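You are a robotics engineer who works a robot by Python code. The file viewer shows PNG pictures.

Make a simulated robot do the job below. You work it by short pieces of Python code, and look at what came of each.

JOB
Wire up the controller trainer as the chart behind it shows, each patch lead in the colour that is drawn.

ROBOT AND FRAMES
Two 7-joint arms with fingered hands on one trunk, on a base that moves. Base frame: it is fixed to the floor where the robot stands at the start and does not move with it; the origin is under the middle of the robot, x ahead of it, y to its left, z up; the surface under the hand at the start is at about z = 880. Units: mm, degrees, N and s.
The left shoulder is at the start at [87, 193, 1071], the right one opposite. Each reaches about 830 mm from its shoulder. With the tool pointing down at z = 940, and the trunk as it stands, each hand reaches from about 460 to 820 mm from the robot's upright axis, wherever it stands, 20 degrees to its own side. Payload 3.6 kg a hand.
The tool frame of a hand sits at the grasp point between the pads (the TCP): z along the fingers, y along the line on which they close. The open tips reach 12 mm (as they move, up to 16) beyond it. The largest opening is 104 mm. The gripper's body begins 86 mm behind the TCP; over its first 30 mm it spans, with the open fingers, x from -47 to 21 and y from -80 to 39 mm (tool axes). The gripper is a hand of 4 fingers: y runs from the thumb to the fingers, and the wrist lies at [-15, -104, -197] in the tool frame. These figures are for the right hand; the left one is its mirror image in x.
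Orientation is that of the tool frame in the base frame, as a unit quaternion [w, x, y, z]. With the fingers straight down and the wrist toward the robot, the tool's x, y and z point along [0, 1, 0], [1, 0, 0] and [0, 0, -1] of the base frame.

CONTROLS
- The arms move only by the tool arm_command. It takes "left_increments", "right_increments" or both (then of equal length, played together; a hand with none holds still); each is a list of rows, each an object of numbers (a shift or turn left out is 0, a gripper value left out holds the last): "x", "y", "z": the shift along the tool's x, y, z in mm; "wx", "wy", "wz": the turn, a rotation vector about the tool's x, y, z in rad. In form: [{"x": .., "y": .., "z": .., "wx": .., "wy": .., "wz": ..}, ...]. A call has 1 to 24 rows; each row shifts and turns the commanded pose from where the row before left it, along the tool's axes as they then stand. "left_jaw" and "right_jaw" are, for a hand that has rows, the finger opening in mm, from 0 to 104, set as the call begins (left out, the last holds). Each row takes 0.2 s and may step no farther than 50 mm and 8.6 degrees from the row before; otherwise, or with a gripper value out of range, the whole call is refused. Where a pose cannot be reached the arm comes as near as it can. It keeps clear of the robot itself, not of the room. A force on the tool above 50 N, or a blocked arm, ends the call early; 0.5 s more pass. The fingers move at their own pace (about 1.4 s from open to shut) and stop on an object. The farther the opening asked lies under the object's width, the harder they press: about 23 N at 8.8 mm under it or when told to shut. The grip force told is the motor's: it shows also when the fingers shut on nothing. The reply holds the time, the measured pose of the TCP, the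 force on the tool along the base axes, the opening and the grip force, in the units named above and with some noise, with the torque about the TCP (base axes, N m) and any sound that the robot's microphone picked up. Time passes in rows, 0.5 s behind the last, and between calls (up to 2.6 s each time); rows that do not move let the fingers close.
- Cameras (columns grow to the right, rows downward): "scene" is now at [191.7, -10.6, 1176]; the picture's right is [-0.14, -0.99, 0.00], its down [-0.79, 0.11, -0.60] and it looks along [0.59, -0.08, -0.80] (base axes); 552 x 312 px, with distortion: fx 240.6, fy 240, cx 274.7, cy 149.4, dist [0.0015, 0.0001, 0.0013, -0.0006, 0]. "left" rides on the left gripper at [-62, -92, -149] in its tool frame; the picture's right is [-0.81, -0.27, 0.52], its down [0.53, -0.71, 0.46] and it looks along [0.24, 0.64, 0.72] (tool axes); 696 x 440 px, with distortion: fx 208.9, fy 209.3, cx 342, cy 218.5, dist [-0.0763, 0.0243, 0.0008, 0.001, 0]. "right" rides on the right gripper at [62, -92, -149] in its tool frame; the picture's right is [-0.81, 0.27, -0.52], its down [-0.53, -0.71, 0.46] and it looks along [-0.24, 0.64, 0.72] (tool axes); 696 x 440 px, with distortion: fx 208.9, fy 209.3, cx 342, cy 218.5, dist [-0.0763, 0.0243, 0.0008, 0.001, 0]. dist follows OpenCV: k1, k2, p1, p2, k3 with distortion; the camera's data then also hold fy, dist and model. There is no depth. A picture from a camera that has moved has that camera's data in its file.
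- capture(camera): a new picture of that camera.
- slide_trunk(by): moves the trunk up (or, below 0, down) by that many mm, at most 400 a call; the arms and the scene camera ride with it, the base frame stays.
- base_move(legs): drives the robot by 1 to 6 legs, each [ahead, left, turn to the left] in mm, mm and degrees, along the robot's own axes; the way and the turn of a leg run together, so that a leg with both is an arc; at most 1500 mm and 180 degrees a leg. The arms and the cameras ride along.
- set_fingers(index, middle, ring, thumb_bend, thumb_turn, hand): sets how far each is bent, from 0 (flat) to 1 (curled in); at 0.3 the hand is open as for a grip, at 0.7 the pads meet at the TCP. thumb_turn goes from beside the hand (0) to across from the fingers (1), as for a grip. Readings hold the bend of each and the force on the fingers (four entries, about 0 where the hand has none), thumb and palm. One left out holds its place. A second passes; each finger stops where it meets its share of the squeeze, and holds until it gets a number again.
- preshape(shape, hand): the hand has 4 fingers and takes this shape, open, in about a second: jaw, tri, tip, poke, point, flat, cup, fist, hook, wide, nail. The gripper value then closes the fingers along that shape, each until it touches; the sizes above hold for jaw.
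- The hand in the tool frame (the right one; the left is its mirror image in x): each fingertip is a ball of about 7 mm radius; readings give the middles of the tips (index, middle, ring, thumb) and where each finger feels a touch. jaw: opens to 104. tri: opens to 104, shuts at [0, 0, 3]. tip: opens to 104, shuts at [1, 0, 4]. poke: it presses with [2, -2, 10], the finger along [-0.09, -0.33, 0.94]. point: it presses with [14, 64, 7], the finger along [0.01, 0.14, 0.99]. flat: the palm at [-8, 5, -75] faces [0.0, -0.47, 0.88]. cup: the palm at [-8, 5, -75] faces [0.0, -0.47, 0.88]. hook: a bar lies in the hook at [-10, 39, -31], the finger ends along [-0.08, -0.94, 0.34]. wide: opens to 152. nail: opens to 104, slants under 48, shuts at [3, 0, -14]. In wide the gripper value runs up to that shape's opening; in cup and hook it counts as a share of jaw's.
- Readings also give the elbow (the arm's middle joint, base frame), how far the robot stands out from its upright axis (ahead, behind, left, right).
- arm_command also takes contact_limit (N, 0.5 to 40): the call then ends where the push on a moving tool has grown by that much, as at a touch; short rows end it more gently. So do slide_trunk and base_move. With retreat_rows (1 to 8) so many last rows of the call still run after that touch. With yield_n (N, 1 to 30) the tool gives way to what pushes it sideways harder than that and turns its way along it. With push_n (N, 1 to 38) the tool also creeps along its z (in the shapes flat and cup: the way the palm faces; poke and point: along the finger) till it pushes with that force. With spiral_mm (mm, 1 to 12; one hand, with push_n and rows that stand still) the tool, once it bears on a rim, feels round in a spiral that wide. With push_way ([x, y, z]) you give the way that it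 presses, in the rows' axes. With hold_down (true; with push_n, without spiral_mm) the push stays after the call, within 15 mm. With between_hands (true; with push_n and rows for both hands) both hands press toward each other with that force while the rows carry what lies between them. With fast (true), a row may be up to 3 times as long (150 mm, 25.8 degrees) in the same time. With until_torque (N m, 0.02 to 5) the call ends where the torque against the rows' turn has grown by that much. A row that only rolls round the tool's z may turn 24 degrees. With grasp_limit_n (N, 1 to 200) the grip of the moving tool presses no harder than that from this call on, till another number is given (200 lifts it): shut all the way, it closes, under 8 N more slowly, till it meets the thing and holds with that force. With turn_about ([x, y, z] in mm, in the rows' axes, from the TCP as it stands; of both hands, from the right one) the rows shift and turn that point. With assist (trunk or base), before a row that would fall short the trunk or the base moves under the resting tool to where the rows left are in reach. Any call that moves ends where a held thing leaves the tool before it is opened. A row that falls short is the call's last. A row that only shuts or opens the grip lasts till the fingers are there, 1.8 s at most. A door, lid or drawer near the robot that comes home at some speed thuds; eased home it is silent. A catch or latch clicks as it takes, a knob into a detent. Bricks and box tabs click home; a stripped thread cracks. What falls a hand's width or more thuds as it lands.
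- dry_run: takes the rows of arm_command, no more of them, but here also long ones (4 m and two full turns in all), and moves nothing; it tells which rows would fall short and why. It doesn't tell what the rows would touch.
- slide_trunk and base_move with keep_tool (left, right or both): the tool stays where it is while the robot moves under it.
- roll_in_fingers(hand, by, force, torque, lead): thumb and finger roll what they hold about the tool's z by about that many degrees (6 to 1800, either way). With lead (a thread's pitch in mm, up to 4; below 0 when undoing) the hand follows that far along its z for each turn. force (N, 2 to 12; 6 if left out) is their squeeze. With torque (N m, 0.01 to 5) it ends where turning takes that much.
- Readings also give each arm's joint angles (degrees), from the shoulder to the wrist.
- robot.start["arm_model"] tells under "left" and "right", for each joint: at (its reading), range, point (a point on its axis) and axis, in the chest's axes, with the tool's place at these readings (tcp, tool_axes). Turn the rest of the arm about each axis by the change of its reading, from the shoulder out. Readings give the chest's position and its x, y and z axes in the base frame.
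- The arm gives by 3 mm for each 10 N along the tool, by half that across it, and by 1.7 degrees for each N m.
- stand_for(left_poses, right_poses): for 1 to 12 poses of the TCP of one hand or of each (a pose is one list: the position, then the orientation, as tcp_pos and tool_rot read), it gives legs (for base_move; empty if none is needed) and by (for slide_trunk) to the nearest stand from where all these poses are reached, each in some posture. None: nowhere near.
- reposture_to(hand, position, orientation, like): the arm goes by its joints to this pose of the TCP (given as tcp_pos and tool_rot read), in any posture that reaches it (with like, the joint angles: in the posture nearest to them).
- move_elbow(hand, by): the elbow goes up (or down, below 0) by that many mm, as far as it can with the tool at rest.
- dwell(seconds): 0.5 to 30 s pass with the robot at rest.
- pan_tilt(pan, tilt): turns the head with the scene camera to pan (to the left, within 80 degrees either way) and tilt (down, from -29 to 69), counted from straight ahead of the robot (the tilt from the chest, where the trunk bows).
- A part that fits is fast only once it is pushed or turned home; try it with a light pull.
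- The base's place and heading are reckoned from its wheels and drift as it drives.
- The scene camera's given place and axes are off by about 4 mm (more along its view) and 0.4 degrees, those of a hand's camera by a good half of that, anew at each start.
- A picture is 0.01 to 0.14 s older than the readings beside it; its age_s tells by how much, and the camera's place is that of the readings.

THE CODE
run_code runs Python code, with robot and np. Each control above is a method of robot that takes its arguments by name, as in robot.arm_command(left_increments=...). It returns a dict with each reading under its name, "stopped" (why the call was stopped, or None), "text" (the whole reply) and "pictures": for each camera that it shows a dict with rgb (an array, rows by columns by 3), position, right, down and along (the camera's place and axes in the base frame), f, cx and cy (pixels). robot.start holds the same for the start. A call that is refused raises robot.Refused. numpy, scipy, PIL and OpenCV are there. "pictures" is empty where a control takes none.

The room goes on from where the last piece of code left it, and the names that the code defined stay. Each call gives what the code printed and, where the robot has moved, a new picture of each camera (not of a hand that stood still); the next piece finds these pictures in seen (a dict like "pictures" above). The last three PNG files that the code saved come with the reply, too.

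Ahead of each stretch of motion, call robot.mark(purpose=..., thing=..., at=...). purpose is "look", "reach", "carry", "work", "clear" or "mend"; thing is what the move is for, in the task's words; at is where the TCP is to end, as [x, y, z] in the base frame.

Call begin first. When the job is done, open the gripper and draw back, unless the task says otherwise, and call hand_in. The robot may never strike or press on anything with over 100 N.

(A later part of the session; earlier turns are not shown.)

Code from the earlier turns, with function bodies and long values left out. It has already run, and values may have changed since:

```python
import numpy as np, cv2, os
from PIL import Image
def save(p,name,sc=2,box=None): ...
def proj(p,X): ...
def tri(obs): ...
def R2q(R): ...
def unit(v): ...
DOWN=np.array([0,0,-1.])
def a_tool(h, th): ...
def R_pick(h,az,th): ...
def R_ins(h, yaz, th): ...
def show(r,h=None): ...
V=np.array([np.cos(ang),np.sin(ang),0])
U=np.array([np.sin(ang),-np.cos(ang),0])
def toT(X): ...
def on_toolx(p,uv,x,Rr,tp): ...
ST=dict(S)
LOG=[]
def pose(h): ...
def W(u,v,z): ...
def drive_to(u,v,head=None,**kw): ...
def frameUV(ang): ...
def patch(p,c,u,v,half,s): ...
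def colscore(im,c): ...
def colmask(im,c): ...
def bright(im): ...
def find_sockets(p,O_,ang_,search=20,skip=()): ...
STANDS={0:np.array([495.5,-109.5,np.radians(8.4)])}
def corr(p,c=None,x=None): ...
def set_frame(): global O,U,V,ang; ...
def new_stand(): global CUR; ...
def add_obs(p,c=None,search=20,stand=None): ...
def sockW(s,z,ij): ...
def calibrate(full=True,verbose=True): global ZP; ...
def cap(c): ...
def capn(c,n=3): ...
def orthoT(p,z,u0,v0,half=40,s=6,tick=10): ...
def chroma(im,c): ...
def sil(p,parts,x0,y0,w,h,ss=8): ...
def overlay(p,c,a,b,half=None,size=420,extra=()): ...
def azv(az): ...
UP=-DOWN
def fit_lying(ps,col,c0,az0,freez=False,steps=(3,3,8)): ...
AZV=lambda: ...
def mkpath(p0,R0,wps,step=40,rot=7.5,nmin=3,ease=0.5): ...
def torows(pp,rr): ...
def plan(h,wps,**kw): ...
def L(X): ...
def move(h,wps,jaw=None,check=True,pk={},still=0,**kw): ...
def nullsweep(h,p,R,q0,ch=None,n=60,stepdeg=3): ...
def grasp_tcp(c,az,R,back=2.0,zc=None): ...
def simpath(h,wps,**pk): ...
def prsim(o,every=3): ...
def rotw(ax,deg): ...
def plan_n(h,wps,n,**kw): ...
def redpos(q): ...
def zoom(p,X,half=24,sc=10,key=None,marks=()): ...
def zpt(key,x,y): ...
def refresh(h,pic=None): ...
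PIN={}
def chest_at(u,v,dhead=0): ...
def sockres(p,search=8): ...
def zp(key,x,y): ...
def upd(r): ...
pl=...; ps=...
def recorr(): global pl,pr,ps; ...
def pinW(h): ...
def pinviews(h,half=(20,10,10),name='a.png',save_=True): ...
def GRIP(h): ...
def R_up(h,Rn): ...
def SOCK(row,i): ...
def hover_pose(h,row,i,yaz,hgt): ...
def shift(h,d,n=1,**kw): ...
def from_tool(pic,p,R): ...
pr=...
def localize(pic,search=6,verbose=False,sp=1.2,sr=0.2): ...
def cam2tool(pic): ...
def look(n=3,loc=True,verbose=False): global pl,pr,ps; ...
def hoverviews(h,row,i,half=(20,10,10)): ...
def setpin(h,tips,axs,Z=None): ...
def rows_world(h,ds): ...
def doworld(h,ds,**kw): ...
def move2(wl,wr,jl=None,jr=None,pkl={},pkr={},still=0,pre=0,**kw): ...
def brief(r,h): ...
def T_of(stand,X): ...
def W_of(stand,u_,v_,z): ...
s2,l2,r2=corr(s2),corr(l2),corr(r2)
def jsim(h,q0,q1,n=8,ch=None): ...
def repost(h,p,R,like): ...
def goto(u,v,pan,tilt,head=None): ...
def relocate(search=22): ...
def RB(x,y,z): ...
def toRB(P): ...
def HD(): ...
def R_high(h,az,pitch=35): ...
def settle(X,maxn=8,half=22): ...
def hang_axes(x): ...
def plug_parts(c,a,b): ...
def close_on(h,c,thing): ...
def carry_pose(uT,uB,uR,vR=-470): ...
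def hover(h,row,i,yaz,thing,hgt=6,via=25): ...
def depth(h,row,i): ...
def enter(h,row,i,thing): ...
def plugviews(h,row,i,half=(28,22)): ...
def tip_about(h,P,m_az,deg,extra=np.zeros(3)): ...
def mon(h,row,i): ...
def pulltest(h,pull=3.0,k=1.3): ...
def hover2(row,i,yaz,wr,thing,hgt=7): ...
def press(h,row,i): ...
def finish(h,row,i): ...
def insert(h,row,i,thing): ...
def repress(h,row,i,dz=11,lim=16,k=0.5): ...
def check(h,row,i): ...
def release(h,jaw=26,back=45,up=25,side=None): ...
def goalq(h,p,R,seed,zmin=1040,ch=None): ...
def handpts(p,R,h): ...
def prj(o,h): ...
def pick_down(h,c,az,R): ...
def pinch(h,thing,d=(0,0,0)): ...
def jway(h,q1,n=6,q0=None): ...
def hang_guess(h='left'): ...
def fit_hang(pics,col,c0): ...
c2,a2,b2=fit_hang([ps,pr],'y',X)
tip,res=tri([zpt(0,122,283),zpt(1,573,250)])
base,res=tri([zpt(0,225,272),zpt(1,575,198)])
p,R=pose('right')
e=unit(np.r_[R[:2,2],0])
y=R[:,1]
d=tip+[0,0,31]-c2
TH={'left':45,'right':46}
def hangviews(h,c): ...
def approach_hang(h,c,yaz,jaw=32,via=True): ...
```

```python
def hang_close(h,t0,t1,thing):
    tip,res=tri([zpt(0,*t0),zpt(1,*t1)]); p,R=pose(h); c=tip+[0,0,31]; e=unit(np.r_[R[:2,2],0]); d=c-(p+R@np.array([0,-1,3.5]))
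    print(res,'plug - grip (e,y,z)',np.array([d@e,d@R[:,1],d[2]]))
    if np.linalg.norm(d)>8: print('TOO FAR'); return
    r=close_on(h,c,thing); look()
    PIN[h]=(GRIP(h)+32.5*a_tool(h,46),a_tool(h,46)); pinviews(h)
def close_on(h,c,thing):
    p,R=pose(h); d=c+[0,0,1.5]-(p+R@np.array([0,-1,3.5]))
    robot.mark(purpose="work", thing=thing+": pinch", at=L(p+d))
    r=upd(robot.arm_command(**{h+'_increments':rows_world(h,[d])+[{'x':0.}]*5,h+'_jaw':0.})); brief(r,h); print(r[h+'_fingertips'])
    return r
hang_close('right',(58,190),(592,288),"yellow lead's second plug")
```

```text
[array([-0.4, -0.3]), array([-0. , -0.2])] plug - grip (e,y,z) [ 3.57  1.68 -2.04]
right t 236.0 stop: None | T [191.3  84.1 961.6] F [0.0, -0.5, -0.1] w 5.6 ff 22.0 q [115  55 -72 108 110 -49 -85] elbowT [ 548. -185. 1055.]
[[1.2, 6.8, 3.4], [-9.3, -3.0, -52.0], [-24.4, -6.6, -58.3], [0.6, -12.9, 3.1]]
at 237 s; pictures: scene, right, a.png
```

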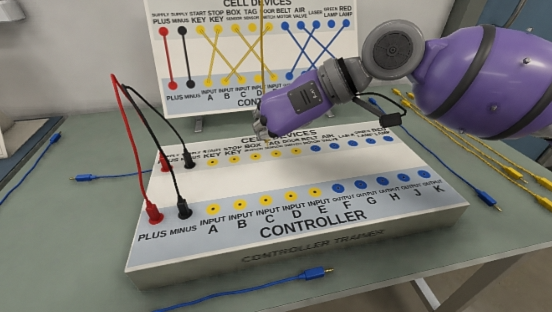

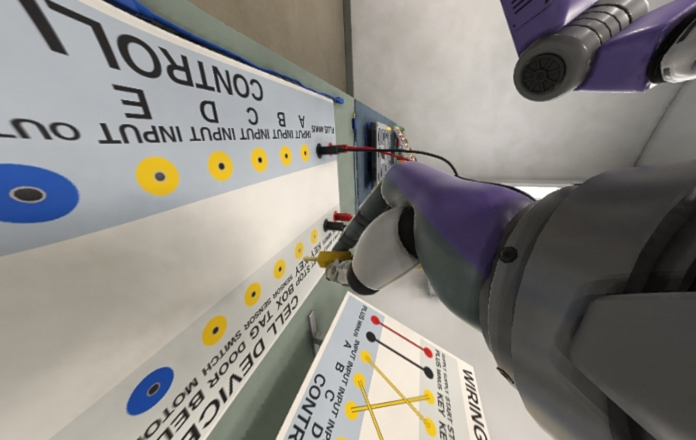

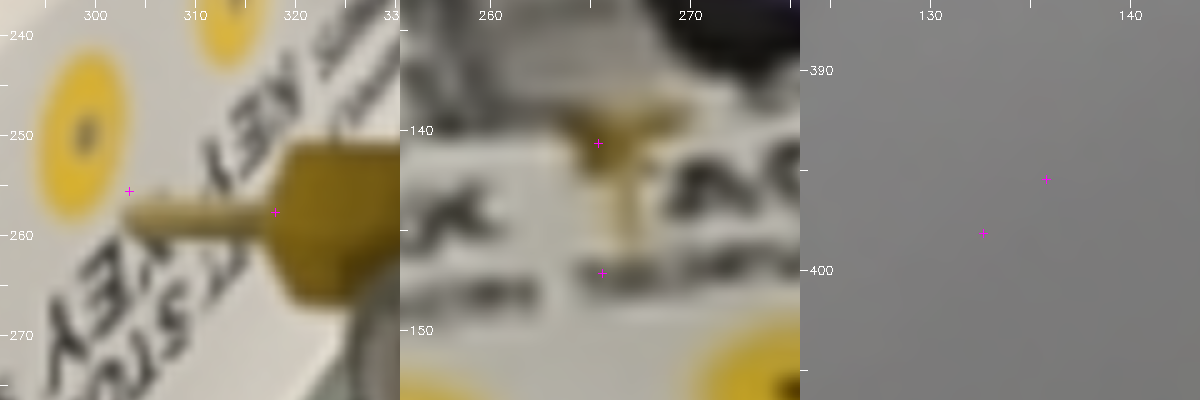

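```python
setpin('right',[(124,217),(630,275),None],[(265,220),(620,175),None])
def plan_wait(PL,RL,wr,n=8):
    qw=goalq('left',PL,RL,[120,35,-80,130,80,-40,-30],zmin=1090)
    o=jsim('left',ST['left_joint angles'],qw,n=n); prj(o,'left')
    pr_=pose('right')[0]; print('dist',[int(np.linalg.norm(t[1]-(pr_+(wr[-1][0]-pr_)*k/n))) for k,t in enumerate(o)])
    return [(t[1],t[2]) for t in o[1:]]
hp,hR=hover_pose('right',1,2,120,30); wr=[(hp+8*U,hR)]
wl=plan_wait(W(156,-65,1005),R_ins('left',AZV()-125,45),wr)
```

```text
right tip T [195.89  87.38 927.28] [array([-0.1, -0.1]), array([-0.2, -0.9])] axis uv [4.7 4.6] plane res [-0.2, 0.7] tool (array([23.89, -5.82, 25.38]), array([ 0.69, -0.11,  0.72])) dir from grip [ 0.72 -0.09  0.69]
[151.  15. -60.  86.  54. -71. 132.] tcp [ 225.   98. 1385.] kn [ 162.  123. 1379.] cam [ 142.  -44. 1472.] elb [-133. -118. 1228.] wr [  92.  -81. 1405.]
[147.  19. -62.  92.  59. -68. 109.] tcp [ 228.   87. 1327.] kn [ 171.  121. 1346.] cam [ 156.  -54. 1424.] elb [-154. -114. 1209.] wr [  80.  -74. 1376.]
[144.  23. -63.  97.  64. -65.  86.] tcp [ 223.   72. 1268.] kn [ 183.  111. 1309.] cam [ 157.  -70. 1367.] elb [-174. -111. 1191.] wr [  68.  -70. 1345.]
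[141.  27. -65. 103.  69. -62.  64.] tcp [ 212.   56. 1211.] kn [ 195.   92. 1266.] cam [ 145.  -89. 1306.] elb [-193. -112. 1172.] wr [  56.  -68. 1313.]
[138.  30. -66. 109.  75. -59.  41.] tcp [ 198.   37. 1158.] kn [ 204.   65. 1221.] cam [ 121. -107. 1247.] elb [-212. -115. 1153.] wr [  44.  -69. 1280.]
[134.  34. -68. 115.  80. -56.  18.] tcp [ 184.   17. 1110.] kn [ 208.   29. 1174.] cam [  89. -121. 1192.] elb [-231. -120. 1135.] wr [  32.  -74. 1247.]
[131.  38. -70. 121.  85. -53.  -5.] tcp [ 171.   -6. 1069.] kn [ 206.  -14. 1128.] cam [  54. -129. 1144.] elb [-248. -127. 1117.] wr [  20.  -83. 1215.]
[128.  42. -71. 127.  90. -50. -28.] tcp [ 162.  -33. 1034.] kn [ 198.  -61. 1085.] cam [  21. -133. 1102.] elb [-266. -137. 1101.] wr [   8.  -95. 1184.]
[124.  46. -73. 132.  96. -47. -51.] tcp [ 156.  -65. 1005.] kn [ 185. -111. 1047.] cam [  -5. -134. 1067.] elb [-282. -149. 1086.] wr [  -4. -111. 1155.]
dist [424, 370, 315, 264, 220, 189, 174, 179, 202]
at 237 s; pictures: none, as the robot has not moved
```

```python
robot.mark(purpose="carry", thing="yellow plug to START KEY", at=L(hp))
r=move2(wl,wr,still=2)
look(); hoverviews('right',1,2,half=(20,10,12))
```

```text
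left t 243.0 stop: None | T [ 155.9  -68.1 1002.8] F [0.8, 0.8, -0.1] w 9.2 ff 8.6 q [126  46 -74 133  96 -47 -50] elbowT [-286. -150. 1087.]
   err [-3.09 -0.49 -2.21]
right t 243.0 stop: None | T [ 93.1 121.4 947.8] F [0.5, 0.0, 0.3] w 4.7 ff 21.2 q [114  36 -72  92 112 -49 -87] elbowT [ 470. -120. 1032.]
   err [2.34 1.78 1.64]
pin tip - socket (u,v,z) [ 7.47  2.43 31.93] axis [0.3 0.3]
Traceback (most recent call last):
  File "code109", line 4, in <module>
    look(); hoverviews('right',1,2,half=(20,10,12))
            ~~~~~~~~~~^^^^^^^^^^^^^^^^^^^^^^^^^^^^^
  File "code42", line 25, in hoverviews
    Image.fromarray(np.hstack([zoom(q,t,half=hf,sc=400//(2*hf),key=k,marks=[t,t-15*a,s]) for k,(q,hf) in enumerate(zip((own,ps,oth),half))])).save('a.png')
                    ~~~~~~~~~^^^^^^^^^^^^^^^^^^^^^^^^^^^^^^^^^^^^^^^^^^^^^^^^^^^^^^^^^^^^^^^^^^^^^^^^^^^^^^^^^^^^^^^^^^^^^^^^^^^^^^^^^^^^^^^
ValueError: all the input array dimensions except for the concatenation axis must match exactly, but along dimension 0, the array at index 0 has size 400 and the array at index 2 has size 384
at 243 s; pictures: scene, right, left
```

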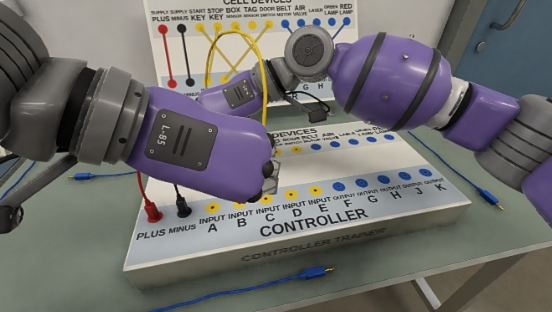

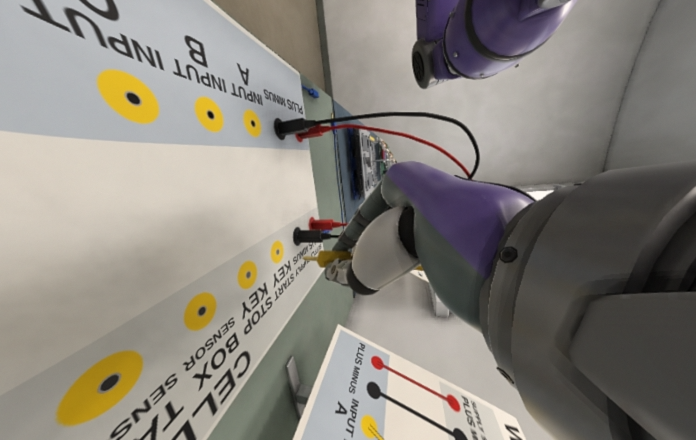

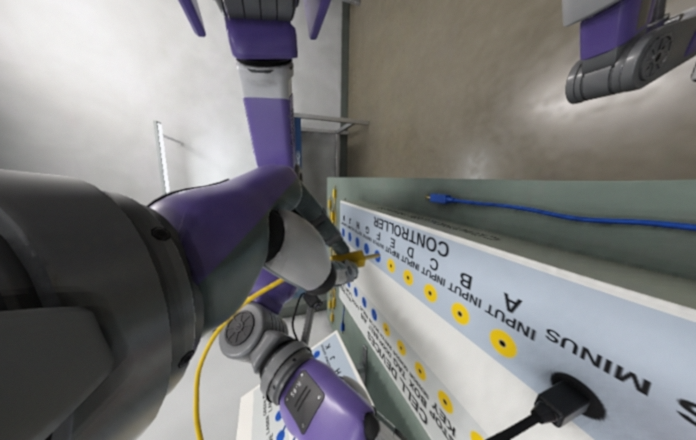

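```python
def vis(h,p,R,X):
    q=from_tool(pl if h=='left' else pr,p,R); return proj(q,X)[0].round()
PL,RL=W(160,-20,985),R_ins('left',AZV()-98,45); print(vis('left',PL,RL,SOCK(1,2)))
hp,hR=hover_pose('right',1,2,120,8)
r=move2([(PL,RL)],[(hp,hR)],still=2)
look(); hoverviews('right',1,2,half=(20,10,20))
```

```text
[419. 370.]
left t 244.6 stop: None | T [159.2 -21.7 982.7] F [-0.5, -0.1, -0.5] w 9.3 ff 8.7 q [128  39 -80 135  60 -58  -6] elbowT [-251. -124. 1093.]
   err [-1.84  0.44 -2.3 ]
right t 244.6 stop: None | T [ 88.6 117.6 922.2] F [0.1, 0.6, 0.0] w 4.7 ff 21.2 q [111  36 -73  92 110 -47 -88] elbowT [ 467. -121. 1021.]
   err [-0.65 -2.37 -1.96]
pin tip - socket (u,v,z) [ 1.51 -0.13  6.84] axis [-0.3 -0.1]
at 246 s; pictures: scene, right, left, a.png
```

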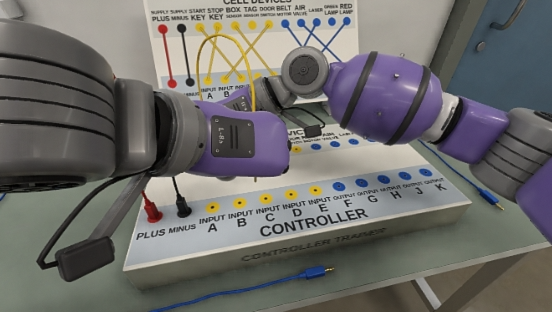

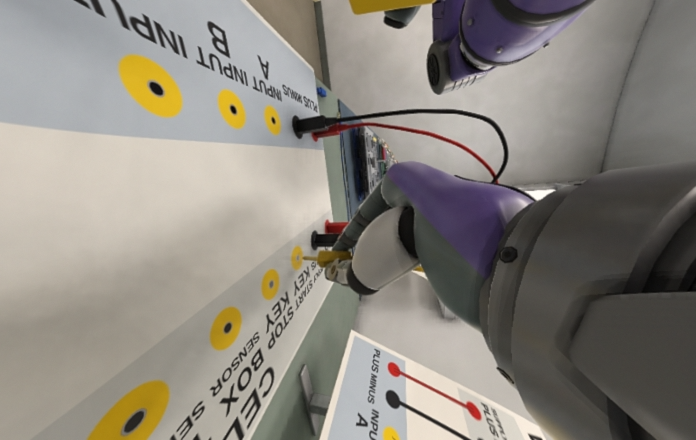

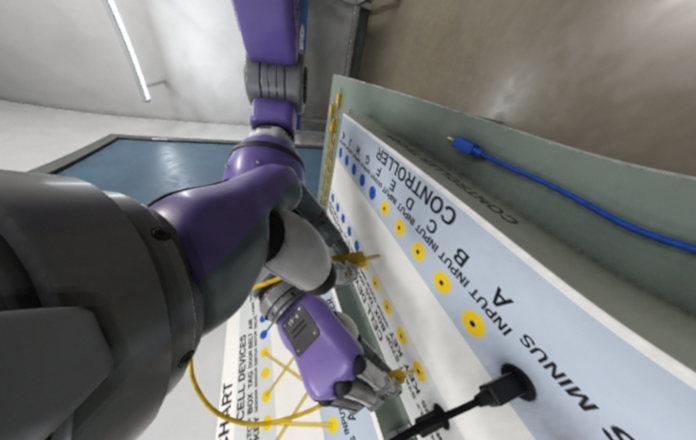

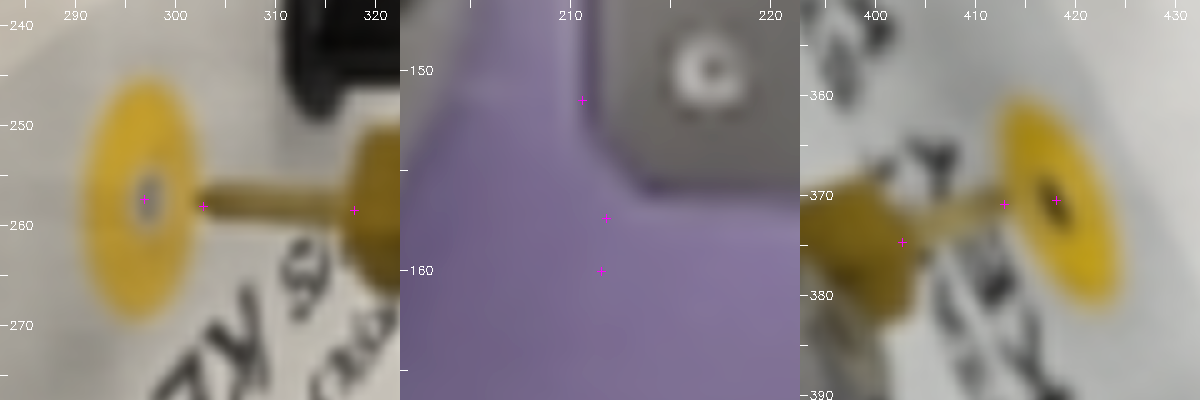

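```python
def enter(h,row,i,thing):
    s=SOCK(row,i); p,R=pose(h); t,a=pinW(h); print('correct',(s-t)@U,(s-t)@V,(s-t)[2],'tilt',np.degrees([a@U,a@V]))
    R1=R_up(h,R); hgt=t[2]-s[2]
    robot.mark(purpose="work", thing=thing, at=L(s-[0,0,16]-R1@PIN[h][0]))
    tilt=np.degrees(np.arccos(min(1,a@DOWN)))
    if tilt>2.0 or np.linalg.norm((s-t)[:2])>2.0:
        r=move(h,[(s+[0,0,3.5]-R1@PIN[h][0],R1)],pk=dict(nmin=1),still=2,check=False)
        refresh(h,localize(capn(h,2))); t,a=pinW(h); print('then',(s-t)@U,(s-t)@V,(s-t)[2])
    d=s-t; lat=np.r_[d[:2],0]; dz=d[2]-6.5; n=int(np.ceil(-dz/2.6))
    r=doworld(h,[lat+[0,0,dz/n*0.4]]+[[0,0,dz/n*0.6]]+[[0,0,dz/n]]*(n-1)+[[0,0,0]]*2,contact_limit=4)
    look(); hoverviews(h,row,i,half=(20,10,20)); return r
def press(h,row,i):
    F=np.array(LOG[-1][h+'_ft_force']); lat=np.r_[F[:2]*0.4,0]
    dz=16.3-depth(h,row,i)+7; n=int(np.ceil(dz/2.6))
    r=doworld(h,[lat+[0,0,-dz/n]]+[[0,0,-dz/n]]*(n-1)+[[0,0,0]]*2,contact_limit=15); mon(h,row,i)
    return 'snap' in r['text']
def pulltest(h,pull=3.0,k=1.7):
    robot.mark(purpose="work", thing="plug: light pull", at=L(pose(h)[0]+[0,0,2]))
    for it in range(3):
        F=np.array(LOG[-1][h+'_ft_force']); dz=(F[2]+pull)/k+(0.8 if it else 0); lat=np.array([F[0],F[1],0])*0.2
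        n=max(1,int(np.ceil(dz/3)))
        r=doworld(h,[(lat+[0,0,dz])/n]*n+[[0,0,0]]*2)
        if r[h+'_ft_force'][2]<-1.3: break
    return r
setpin('right',[(195,198),None,(1012,195)],[(340,210),None,(915,236)])
ok=insert('right',1,2,'yellow plug into START KEY')
```

```text
right tip T [ 89.83 118.86 887.18] [array([-0., -0.]), array([-0.2,  0.2])] axis uv [ 1.  -4.2] plane res [-0.0, -0.1] tool (array([25.03, -5.66, 25.07]), array([ 0.74, -0.09,  0.67])) dir from grip [ 0.74 -0.08  0.67]
correct -1.8262639059227554 1.1393121103282582 -6.299297953488008 tilt [ 0.97 -4.2 ]
right t 246.3 stop: None | T [ 87.4 117.3 919.4] F [-0.1, 1.2, -0.5] w 4.7 ff 21.2 q [111  38 -74  95 109 -43 -90] elbowT [ 478. -124. 1012.]
   err [ 0.21 -0.5  -0.72] deg 0.30
then 0.14304732889093094 0.21016263528712864 -4.008568524335374
t 248.1 stop  | moved uvz [-1.68 -1.31 -9.4 ] F uvz [ 0.94 -0.39  2.4 ] Tq [-0.03, -0.04, 0.04] w 4.7 ff 21.2 21.7
pin tip - socket (u,v,z) [-0.97 -0.91 -5.92] axis [ 0.1 -0.2]
   F(e,y,z) [-0.9 -0.6  2.4] M(e,y) [-0.02 -0.03] idx [1.2 6.8 3.4] thumb [ -0.5 -12.9   2.7] grip [-0.8 -0.5 27.2]
t 250.1 stop  | moved uvz [  0.67   1.91 -12.2 ] F uvz [ 0.91  1.56 10.1 ] Tq [-0.01, -0.03, 0.01] w 5.1 ff 22.5 23.9
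EXTRA ['heard: snap']
   F(e,y,z) [ 0.8 -1.6 10.1] M(e,y) [0.04 0.01] idx [1.2 6.8 3.4] thumb [ -1.  -12.7   1.8] grip [-1.2  0.7 15.9]
t 251.4 stop  | moved uvz [-0.63 -0.08  2.2 ] F uvz [-0.83  1.48  0.5 ] Tq [-0.01, -0.01, 0.02] w 5.0 ff 22.5 22.7
t 252.8 stop  | moved uvz [ 0.93  2.16 -0.2 ] F uvz [ 1.2  1.5 -1.7] Tq [-0.05, -0.02, -0.02] w 5.0 ff 20.8 22.4
depth 14.722058374990183
HOLDS
at 253 s; pictures: scene, right, a.png
```

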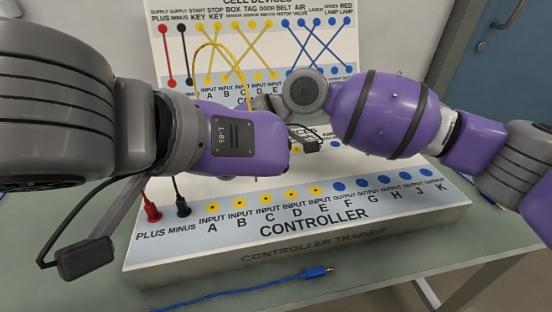

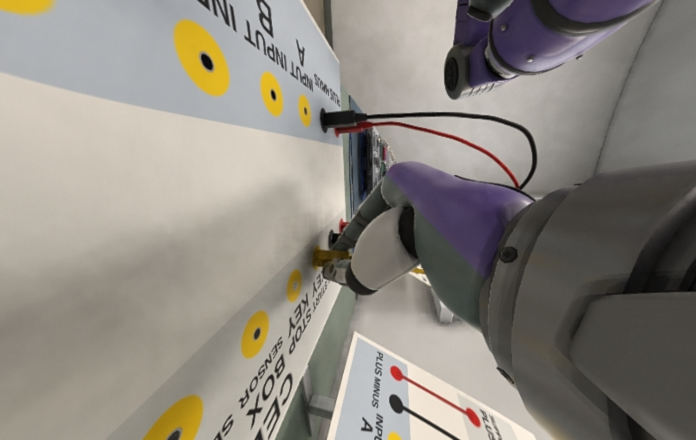

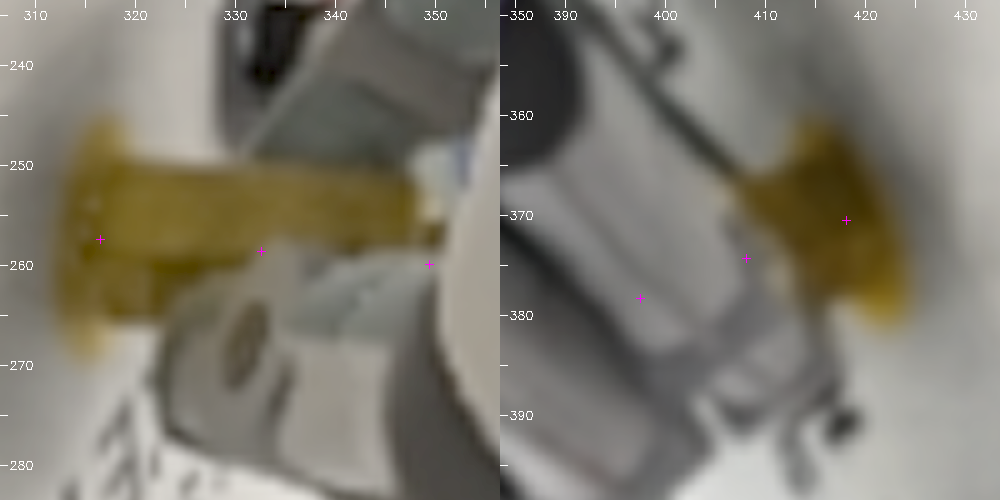

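```python
def nominal_pin(h,table):
    a=a_tool(h,TH[h]); dn=unit(np.array([0,0,1.])-a*a[2])
    PIN[h]=(GRIP(h)+33*a+(2.0 if table else 0)*dn,a)
def hover2(row,i,yaz,wr,thing,hgt=8):
    hp,hR=hover_pose('left',row,i,yaz,hgt)
    robot.mark(purpose="carry", thing=thing, at=L(hp))
    wl=[(hp+[0,0,30]-5*V,hR),(hp,hR)]
    r=move2(wl,wr,pkl=dict(step=25),still=2)
    look(); hoverviews('left',row,i,half=(20,10,20)); return r
robot.mark(purpose="clear", thing="yellow plug in START KEY", at=L(W(120,100,925)))
r=release('right',back=35,up=20,side=15*U)
nominal_pin('left',True); look()
r=hover2(0,4,-98,[(W(290,115,965),R_ins('right',AZV()+120,40))],'yellow plug to INPUT C')
```

```text
right t 255.9 stop: None | T [120.3  90.4 922.1] F [-0.2, -0.9, -0.4] w 26.8 ff 0.0 q [109  45 -73 104 110 -43 -90] elbowT [ 514. -153. 1017.]
left t 257.4 stop: None | T [177.6  -5.4 923.7] F [-0.3, 0.6, -0.1] w 9.8 ff 8.8 q [120  35 -84 132  47 -55  -5] elbowT [-232. -115. 1054.]
   err [-1.39 -1.59 -0.98]
right t 257.4 stop: None | T [290.3 112.7 964.8] F [0.0, 0.9, -0.7] w 26.8 ff 0.0 q [ 116   56  -67   88  124  -70 -105] elbowT [ 553. -192. 1052.]
   err [-2.17 -0.7  -0.2 ]
pin tip - socket (u,v,z) [2.15 0.11 7.65] axis [ 0.1 -0.2]
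at 257 s; pictures: scene, right, left, a.png
```

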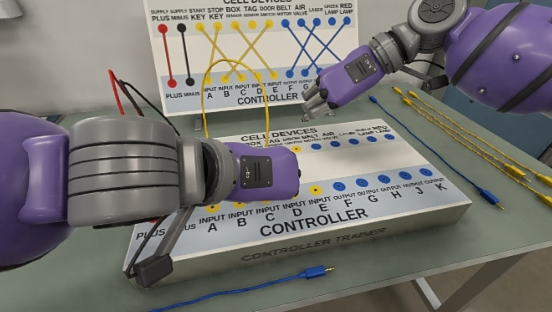

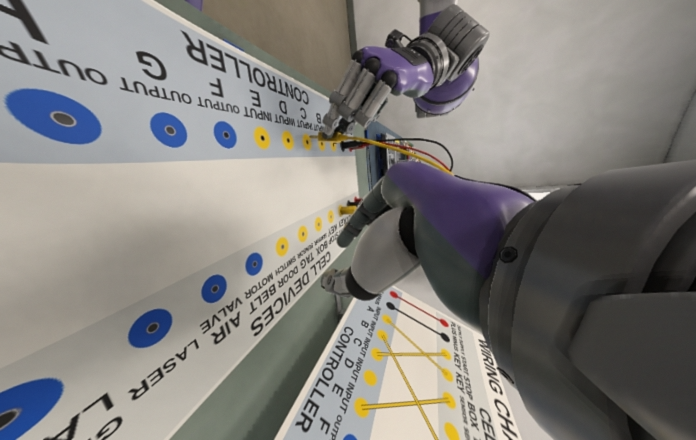

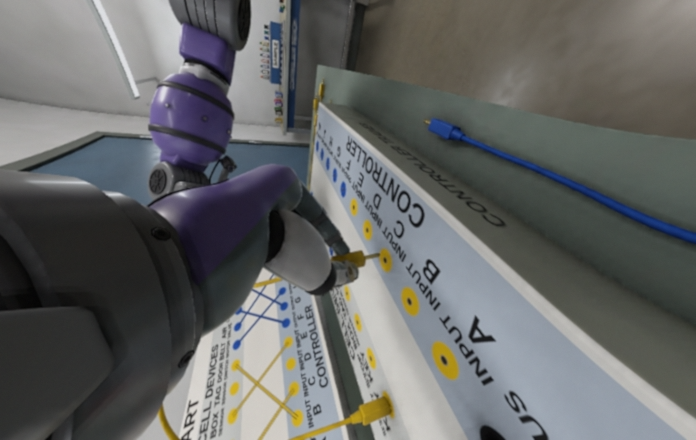

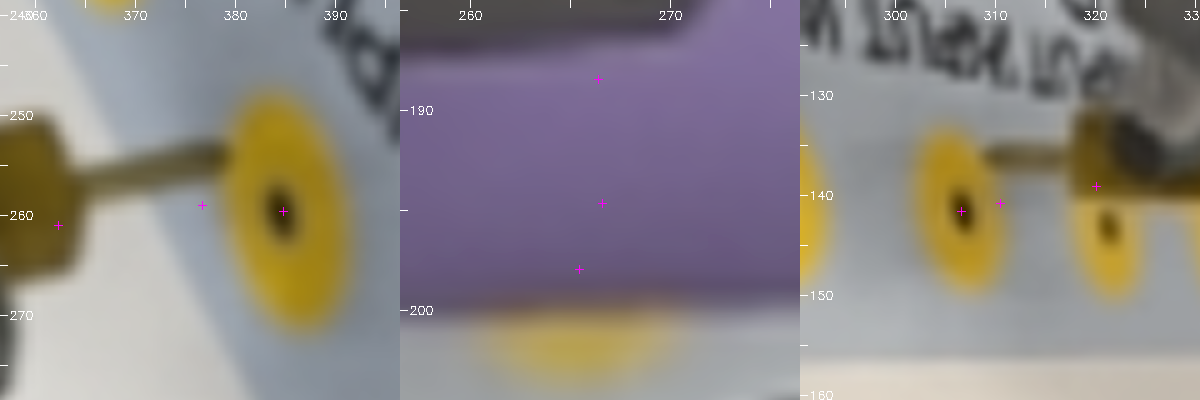

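```python
setpin('left',[(233,153),None,(980,155)],[(85,183),None,(1070,158)])
def align(h,row,i,hgt=4.5):
    s=SOCK(row,i); p,R=pose(h); R1=R_up(h,R)
    r=move(h,[(s+[0,0,hgt]-R1@PIN[h][0],R1)],pk=dict(nmin=2,rot=5),still=2,check=False)
    look(); hoverviews(h,row,i,half=(20,10,20))
align('left',0,4)
```

```text
left tip T [178.69  -6.16 886.95] [array([ 0., -0.]), array([0.2, 0.2])] axis uv [-2.5 -9.7] plane res [0.2, 0.8] tool (array([-28.18,   0.59,  24.7 ]), array([-0.82, -0.02,  0.58])) dir from grip [-0.79  0.04  0.62]
left t 258.5 stop: None | T [172.6  -6.6 923.1] F [-0.1, 0.1, 0.5] w 9.8 ff 8.7 q [114  37 -85 137  30 -57  -3] elbowT [-240. -123. 1026.]
   err [-3.06  0.88  0.48] deg 0.70
pin tip - socket (u,v,z) [-1.54 -0.89  6.79] axis [-0.4  0. ]
at 259 s; pictures: scene, left, a.png
```

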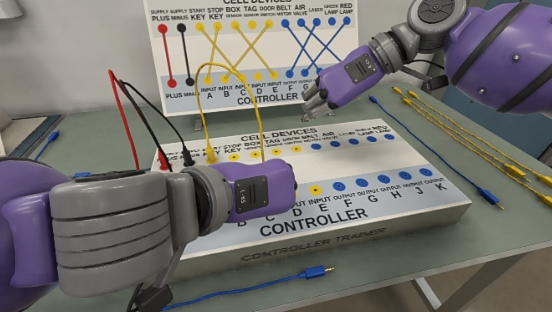

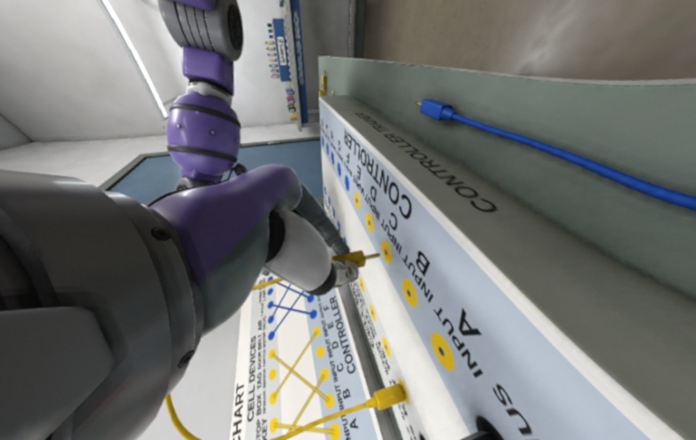

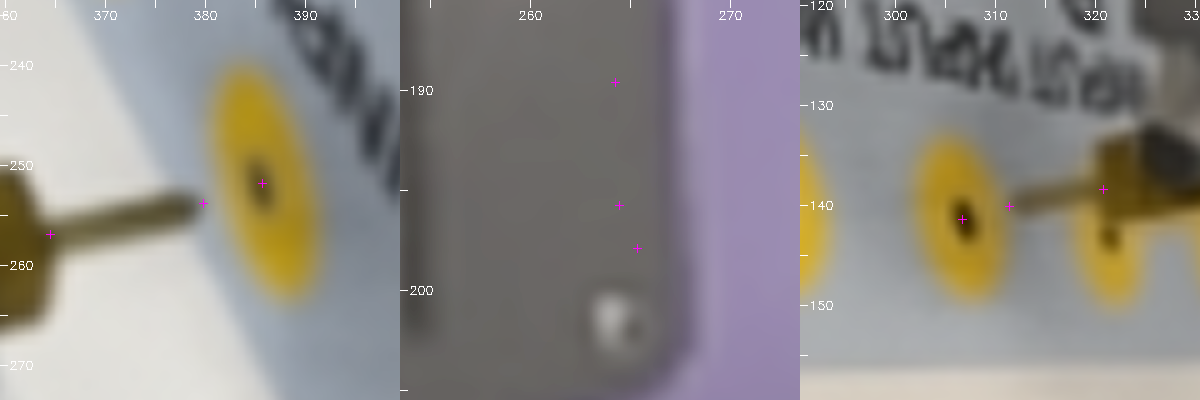

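```python
ok=insert('left',0,4,'yellow plug into INPUT C')
```

```text
correct 1.5437482389026598 0.8920968653692908 -6.790081053307631 tilt [-0.37  0.03]
t 261.1 stop stopped in row 9 (left hand): the force on the tool changed by as much | moved uvz [  1.18   2.42 -14.1 ] F uvz [ 0.37  0.85 -0.1 ] Tq [-0.05, -0.01, -0.01] w 8.5 ff 21.8 20.6
pin tip - socket (u,v,z) [ 0.11  0.95 -6.92] axis [-0.2 -0. ]
   F(e,y,z) [ 0.9  0.2 -0.1] M(e,y) [-0.04 -0.02] idx [-1.9  9.7  2.8] thumb [ -0.1 -11.5   2.5] grip [-2.3 -1.1 28. ]
t 263.1 stop  | moved uvz [  0.73  -0.45 -11.  ] F uvz [-0.64 -1.2  10.9 ] Tq [-0.04, -0.05, -0.02] w 9.2 ff 22.0 22.2
EXTRA ['heard: snap']
   F(e,y,z) [-1.3 -0.5 10.9] M(e,y) [-0.04  0.03] idx [-0.8 10.5  2.5] thumb [  0.6 -10.3   2.2] grip [-1.  -2.1 17.3]
t 264.6 stop  | moved uvz [0.46 0.83 2.4 ] F uvz [-1.22  0.54 -2.5 ] Tq [-0.02, 0.02, -0.02] w 9.1 ff 18.7 19.5
depth 15.775945316074171
HOLDS
at 265 s; pictures: scene, left, a.png
```

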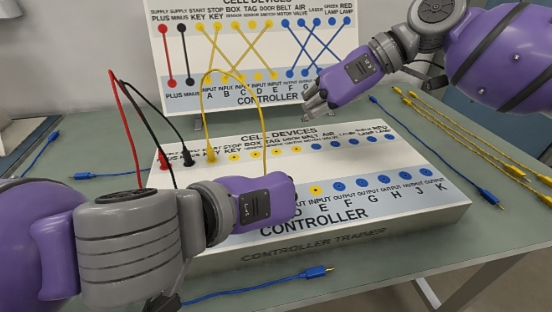

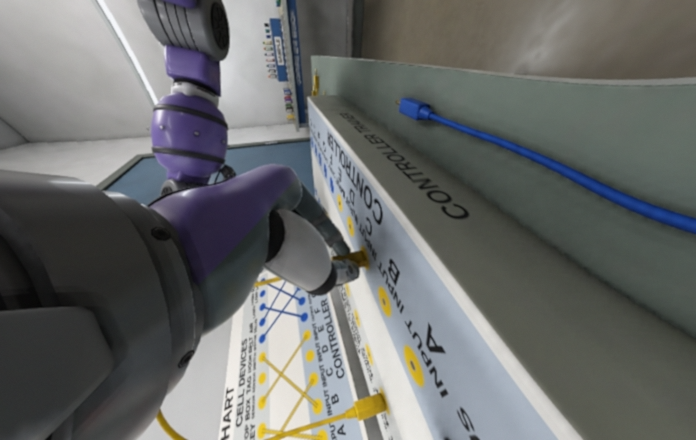

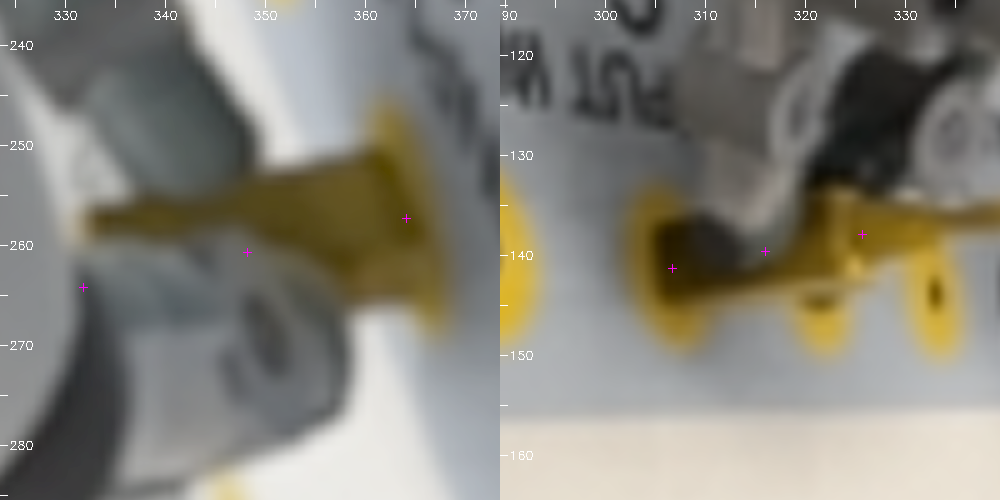

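```python
robot.mark(purpose="clear", thing="yellow plug in INPUT C", at=L(W(170,-45,925)))
r=release('left',jaw=30,back=38,up=25,side=15*U)
LY={}
for nm,col,u_,v_ in [('Y4','y',779,-37),('Y3','y',740,6),('Y2','y',719,-81),('B4','b',616,-42)]:
    pics=[s2,l2,r2] if nm=='Y3' else [s2,r2] if nm=='Y4' else [s2] 
    if nm=='Y2': LY[nm]=(np.array([719,-81,825.8]),180.); continue
    c,az=fit_lying([corr(q) for q in pics],col,W_of(1,u_,v_,825.8),np.degrees(STANDS[1][2])+180); LY[nm]=(T_of(1,c),az-np.degrees(STANDS[1][2]))
print(LY)
ch=chest_at(620,-470); c=W(*LY['Y4'][0]); Rp=R_pick('right',AZV()+LY['Y4'][1],45)
for q,pts in nullsweep('right',c+[0,0,4],Rp,[120,40,-80,100,120,-80,-60],ch)[::5]: print('  ',np.round(q),'elbow',toT(pts[3]).round(),'wrist',toT(pts[5]).round())
qg=goalq('right',c+[0,0,70],Rp,[120,40,-80,100,120,-80,-60],zmin=1080,ch=ch)
prj(jsim('right',ST['right_joint angles'],qg,ch=ch),'right')
```

```text
left t 267.2 stop: None | T [183.2 -40.7 926.2] F [-0.8, -0.2, 0.0] w 31.3 ff 0.1 q [112  33 -84 143  27 -66   1] elbowT [-220. -115. 1014.]
{'Y4': (array([778.82, -36.48, 825.8 ]), np.float64(180.9284416936502)), 'Y3': (array([740.36,   6.13, 825.8 ]), np.float64(180.5131699333122)), 'Y2': (array([719. , -81. , 825.8]), 180.0), 'B4': (array([616.75, -41.04, 825.8 ]), np.float64(180.02532689103626))}
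   [ 132.   37. -127.   73.  161.  -85.  -62.] elbow [ 983. -122. 1089.] wrist [881. 115. 959.]
   [ 121.   41. -106.   73.  147.  -90.  -53.] elbow [1000. -133. 1047.] wrist [881. 115. 959.]
   [109.  42. -84.  73. 134. -96. -45.] elbow [1003. -143. 1004.] wrist [881. 115. 959.]
   [  96.   40.  -62.   73.  122. -104.  -39.] elbow [ 993. -152.  960.] wrist [881. 115. 959.]
[ 116.   56.  -67.   88.  124.  -70. -105.] tcp [797. 115. 964.] kn [ 762.   75. 1008.] cam [ 948.   35. 1038.] elb [1059. -190. 1051.] wr [ 945.   66. 1125.]
[117.  55. -72.  87. 127. -73. -98.] tcp [788.  95. 943.] kn [752.  66. 993.] cam [ 936.   28. 1032.] elb [1053. -183. 1053.] wr [ 934.   75. 1111.]
[119.  53. -76.  85. 130. -76. -90.] tcp [780.  74. 925.] kn [743.  56. 980.] cam [ 925.   22. 1029.] elb [1046. -176. 1055.] wr [ 923.   83. 1097.]
[120.  52. -81.  84. 133. -79. -83.] tcp [776.  52. 911.] kn [736.  47. 967.] cam [ 915.   17. 1029.] elb [1040. -169. 1058.] wr [ 913.   90. 1084.]
[122.  50. -86.  83. 137. -82. -76.] tcp [773.  32. 902.] kn [731.  37. 955.] cam [ 906.   14. 1030.] elb [1034. -162. 1061.] wr [ 904.   97. 1071.]
[123.  48. -90.  81. 140. -85. -69.] tcp [773.  12. 895.] kn [727.  29. 944.] cam [ 897.   14. 1034.] elb [1028. -156. 1065.] wr [ 897.  102. 1058.]
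[125.  47. -95.  80. 143. -87. -61.] tcp [774.  -6. 893.] kn [726.  20. 934.] cam [ 888.   16. 1037.] elb [1021. -150. 1068.] wr [ 890.  107. 1046.]
[ 126.   45. -100.   78.  146.  -90.  -54.] tcp [776. -23. 893.] kn [726.  12. 925.] cam [ 879.   20. 1041.] elb [1015. -144. 1073.] wr [ 885.  111. 1035.]
[ 128.   44. -104.   77.  149.  -93.  -47.] tcp [779. -36. 896.] kn [728.   5. 917.] cam [ 870.   27. 1045.] elb [1008. -139. 1077.] wr [ 881.  115. 1025.]
at 267 s; pictures: scene, left
```

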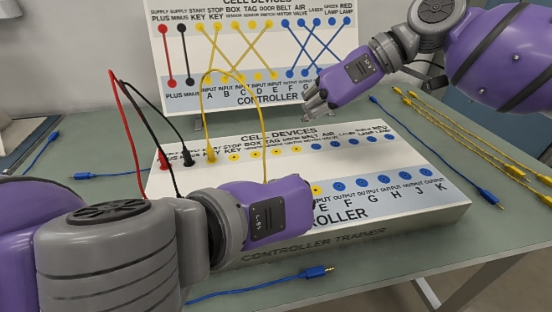

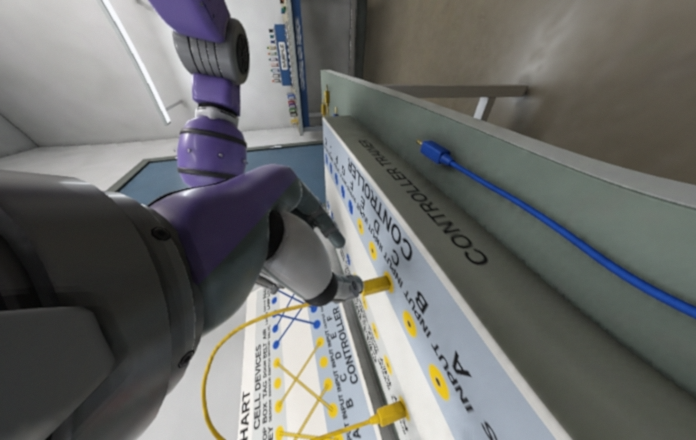

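```python
robot.mark(purpose="reach", thing="yellow patch lead", at=L(W(*LY['Y4'][0])))
r=goto(620,-480,-5,45)
```

```text
leg [ -10.4 -504.3    0. ] stopped None now [ 618.53 -478.32] 11.9 t 272.1
at 273 s; pictures: scene, right, left
```

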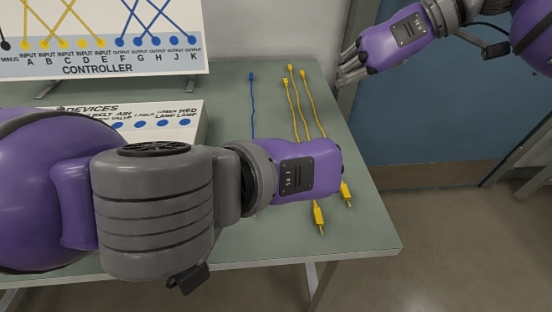

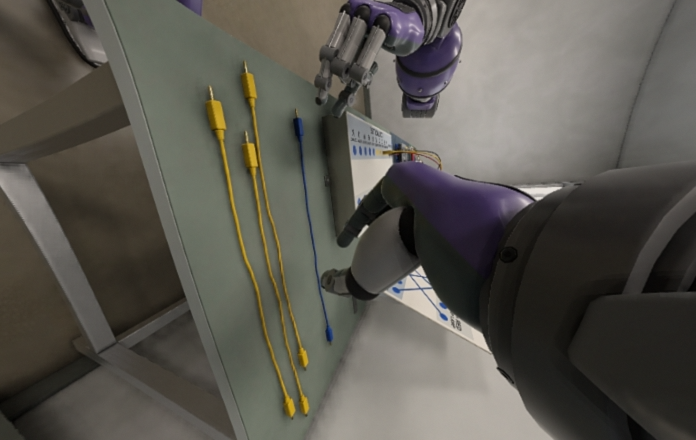

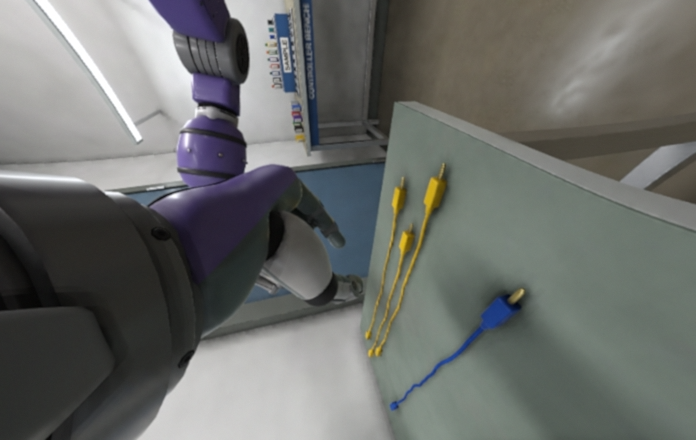

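```python
relocate()
ims=[]
for nm in ('Y4','Y2'):
    c,az=fit_lying([ps],'y',W(*LY[nm][0]),AZV()+LY[nm][1]); print(nm,toT(c),az-AZV()); ims.append(overlay(ps,c,azv(az),UP,size=400)); LY[nm+'n']=(toT(c),az-AZV())
Image.fromarray(np.hstack(ims)).save('a.png')
```

```text
sockets seen [3, 0, 0] O [465.6  -80.63 880.88] ang 11.47 robot T [ 626.19 -478.11] heading rel 0.4 L [689.99 -47.33 927.06] R [797.68 108.9  965.6 ]
Y4 [779.84 -38.   825.8 ] 173.39612854186993
Y2 [721.7  -80.44 825.8 ] 181.00549751594107
at 273 s; pictures: a.png
```

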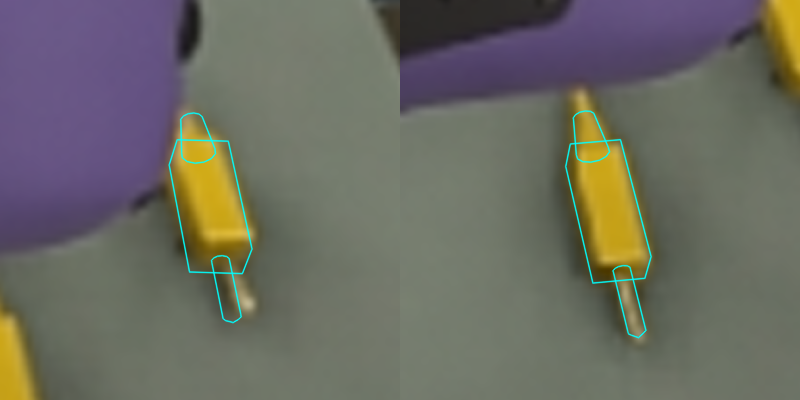

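```python
cY,azY=fit_lying([pr,pl],'y',W(*LY['Y4'][0]),AZV()+181); print(toT(cY),azY-AZV())
im=[overlay(q,cY,azv(azY),UP,size=300) for q in (pr,pl)]
def prepick(h,c,az,other_wp,hgt=55,seed=[125,40,-100,80,145,-85,-50],zmin=1085):
    Rp=R_pick(h,az,45); pre=grasp_tcp(c,az,Rp,back=1.0)+[0,0,hgt]
    qg=goalq(h,pre,Rp,seed,zmin=zmin); o=jsim(h,ST[h+'_joint angles'],qg,n=6)
    return Rp,o
RpY,o=prepick('right',cY,azY,None); prj(o,'right')
def ready(h,x=490,y=170,z=1040):
    s=1 if h=='left' else -1
    return RB(x,s*y,z),R_ins(h,HD()-s*115,30)
wr=[(t[1],t[2]) for t in o[1:]]; wl=[ready('left')]
prsim(simpath('left',wl))
r=move2(wl,wr,jr=30,jl=32)
relocate(search=10)
Image.fromarray(np.hstack(im+[overlay(q,cY,azv(azY),UP,size=300) for q in (ps,pr)])).save('a.png')
```

```text
[778.53 -36.28 825.8 ] 180.0231469080365
[ 116.   56.  -67.   88.  124.  -70. -105.] tcp [799. 109. 965.] kn [ 764.   68. 1009.] cam [ 950.   31. 1039.] elb [1064. -193. 1052.] wr [ 947.   61. 1126.]
[117.  54. -73.  86. 128. -74. -95.] tcp [787.  84. 936.] kn [751.  58. 988.] cam [ 935.   23. 1030.] elb [1055. -183. 1053.] wr [ 933.   75. 1105.]
[119.  52. -79.  83. 132. -78. -86.] tcp [780.  57. 913.] kn [741.  48. 969.] cam [ 922.   16. 1025.] elb [1046. -173. 1055.] wr [ 920.   86. 1085.]
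[120.  49. -85.  81. 136. -82. -76.] tcp [776.  31. 897.] kn [733.  37. 951.] cam [ 909.   14. 1025.] elb [1036. -163. 1057.] wr [ 908.   96. 1065.]
[122.  47. -90.  79. 140. -85. -66.] tcp [775.   7. 887.] kn [729.  28. 934.] cam [ 896.   15. 1028.] elb [1027. -154. 1060.] wr [ 898.  104. 1046.]
[123.  45. -96.  76. 144. -89. -56.] tcp [776. -15. 883.] kn [727.  18. 919.] cam [ 883.   20. 1031.] elb [1017. -146. 1063.] wr [ 889.  111. 1029.]
[ 125.   42. -102.   74.  148.  -93.  -47.] tcp [779. -33. 884.] kn [729.  10. 905.] cam [ 870.   29. 1033.] elb [1007. -138. 1067.] wr [ 883.  117. 1013.]
[122.  48. -83. 141.  52. -50. -11.] e 2.3 0.3 elbow [ 222. -166. 1067.] wrist [ 510. -150. 1091.]
[135.  64. -83. 126. 109. -50. -61.] e 0.0 0.0 elbow [ 166. -238. 1103.] wrist [ 404.  -84. 1163.]
[137.  65. -78. 104. 130. -74. -82.] e 0.0 0.0 elbow [ 165. -242. 1111.] wrist [ 322.  -24. 1218.]
left t 276.2 stop: None | T [ 454.5   10.3 1040.1] F [0.1, 0.4, 0.0] w 33.0 ff 0.1 q [131  64 -71 104 127 -76 -80] elbowT [ 166. -237. 1100.]
   err [ 0.09 -1.99  0.1 ]
right t 276.2 stop: None | T [777.2 -34.  885.1] F [0.0, -0.3, 0.5] w 28.3 ff 0.1 q [116  43 -87  74 139 -97 -41] elbowT [1009. -143. 1035.]
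   err [-1.62  0.97  0.84]
sockets seen [15, 7, 9] O [464.39 -80.39 880.88] ang 11.48 robot T [ 626.57 -477.08] heading rel 0.4 L [ 454.25   11.79 1040.19] R [776.54 -34.88 883.53]
at 276 s; pictures: scene, right, left, a.png
```

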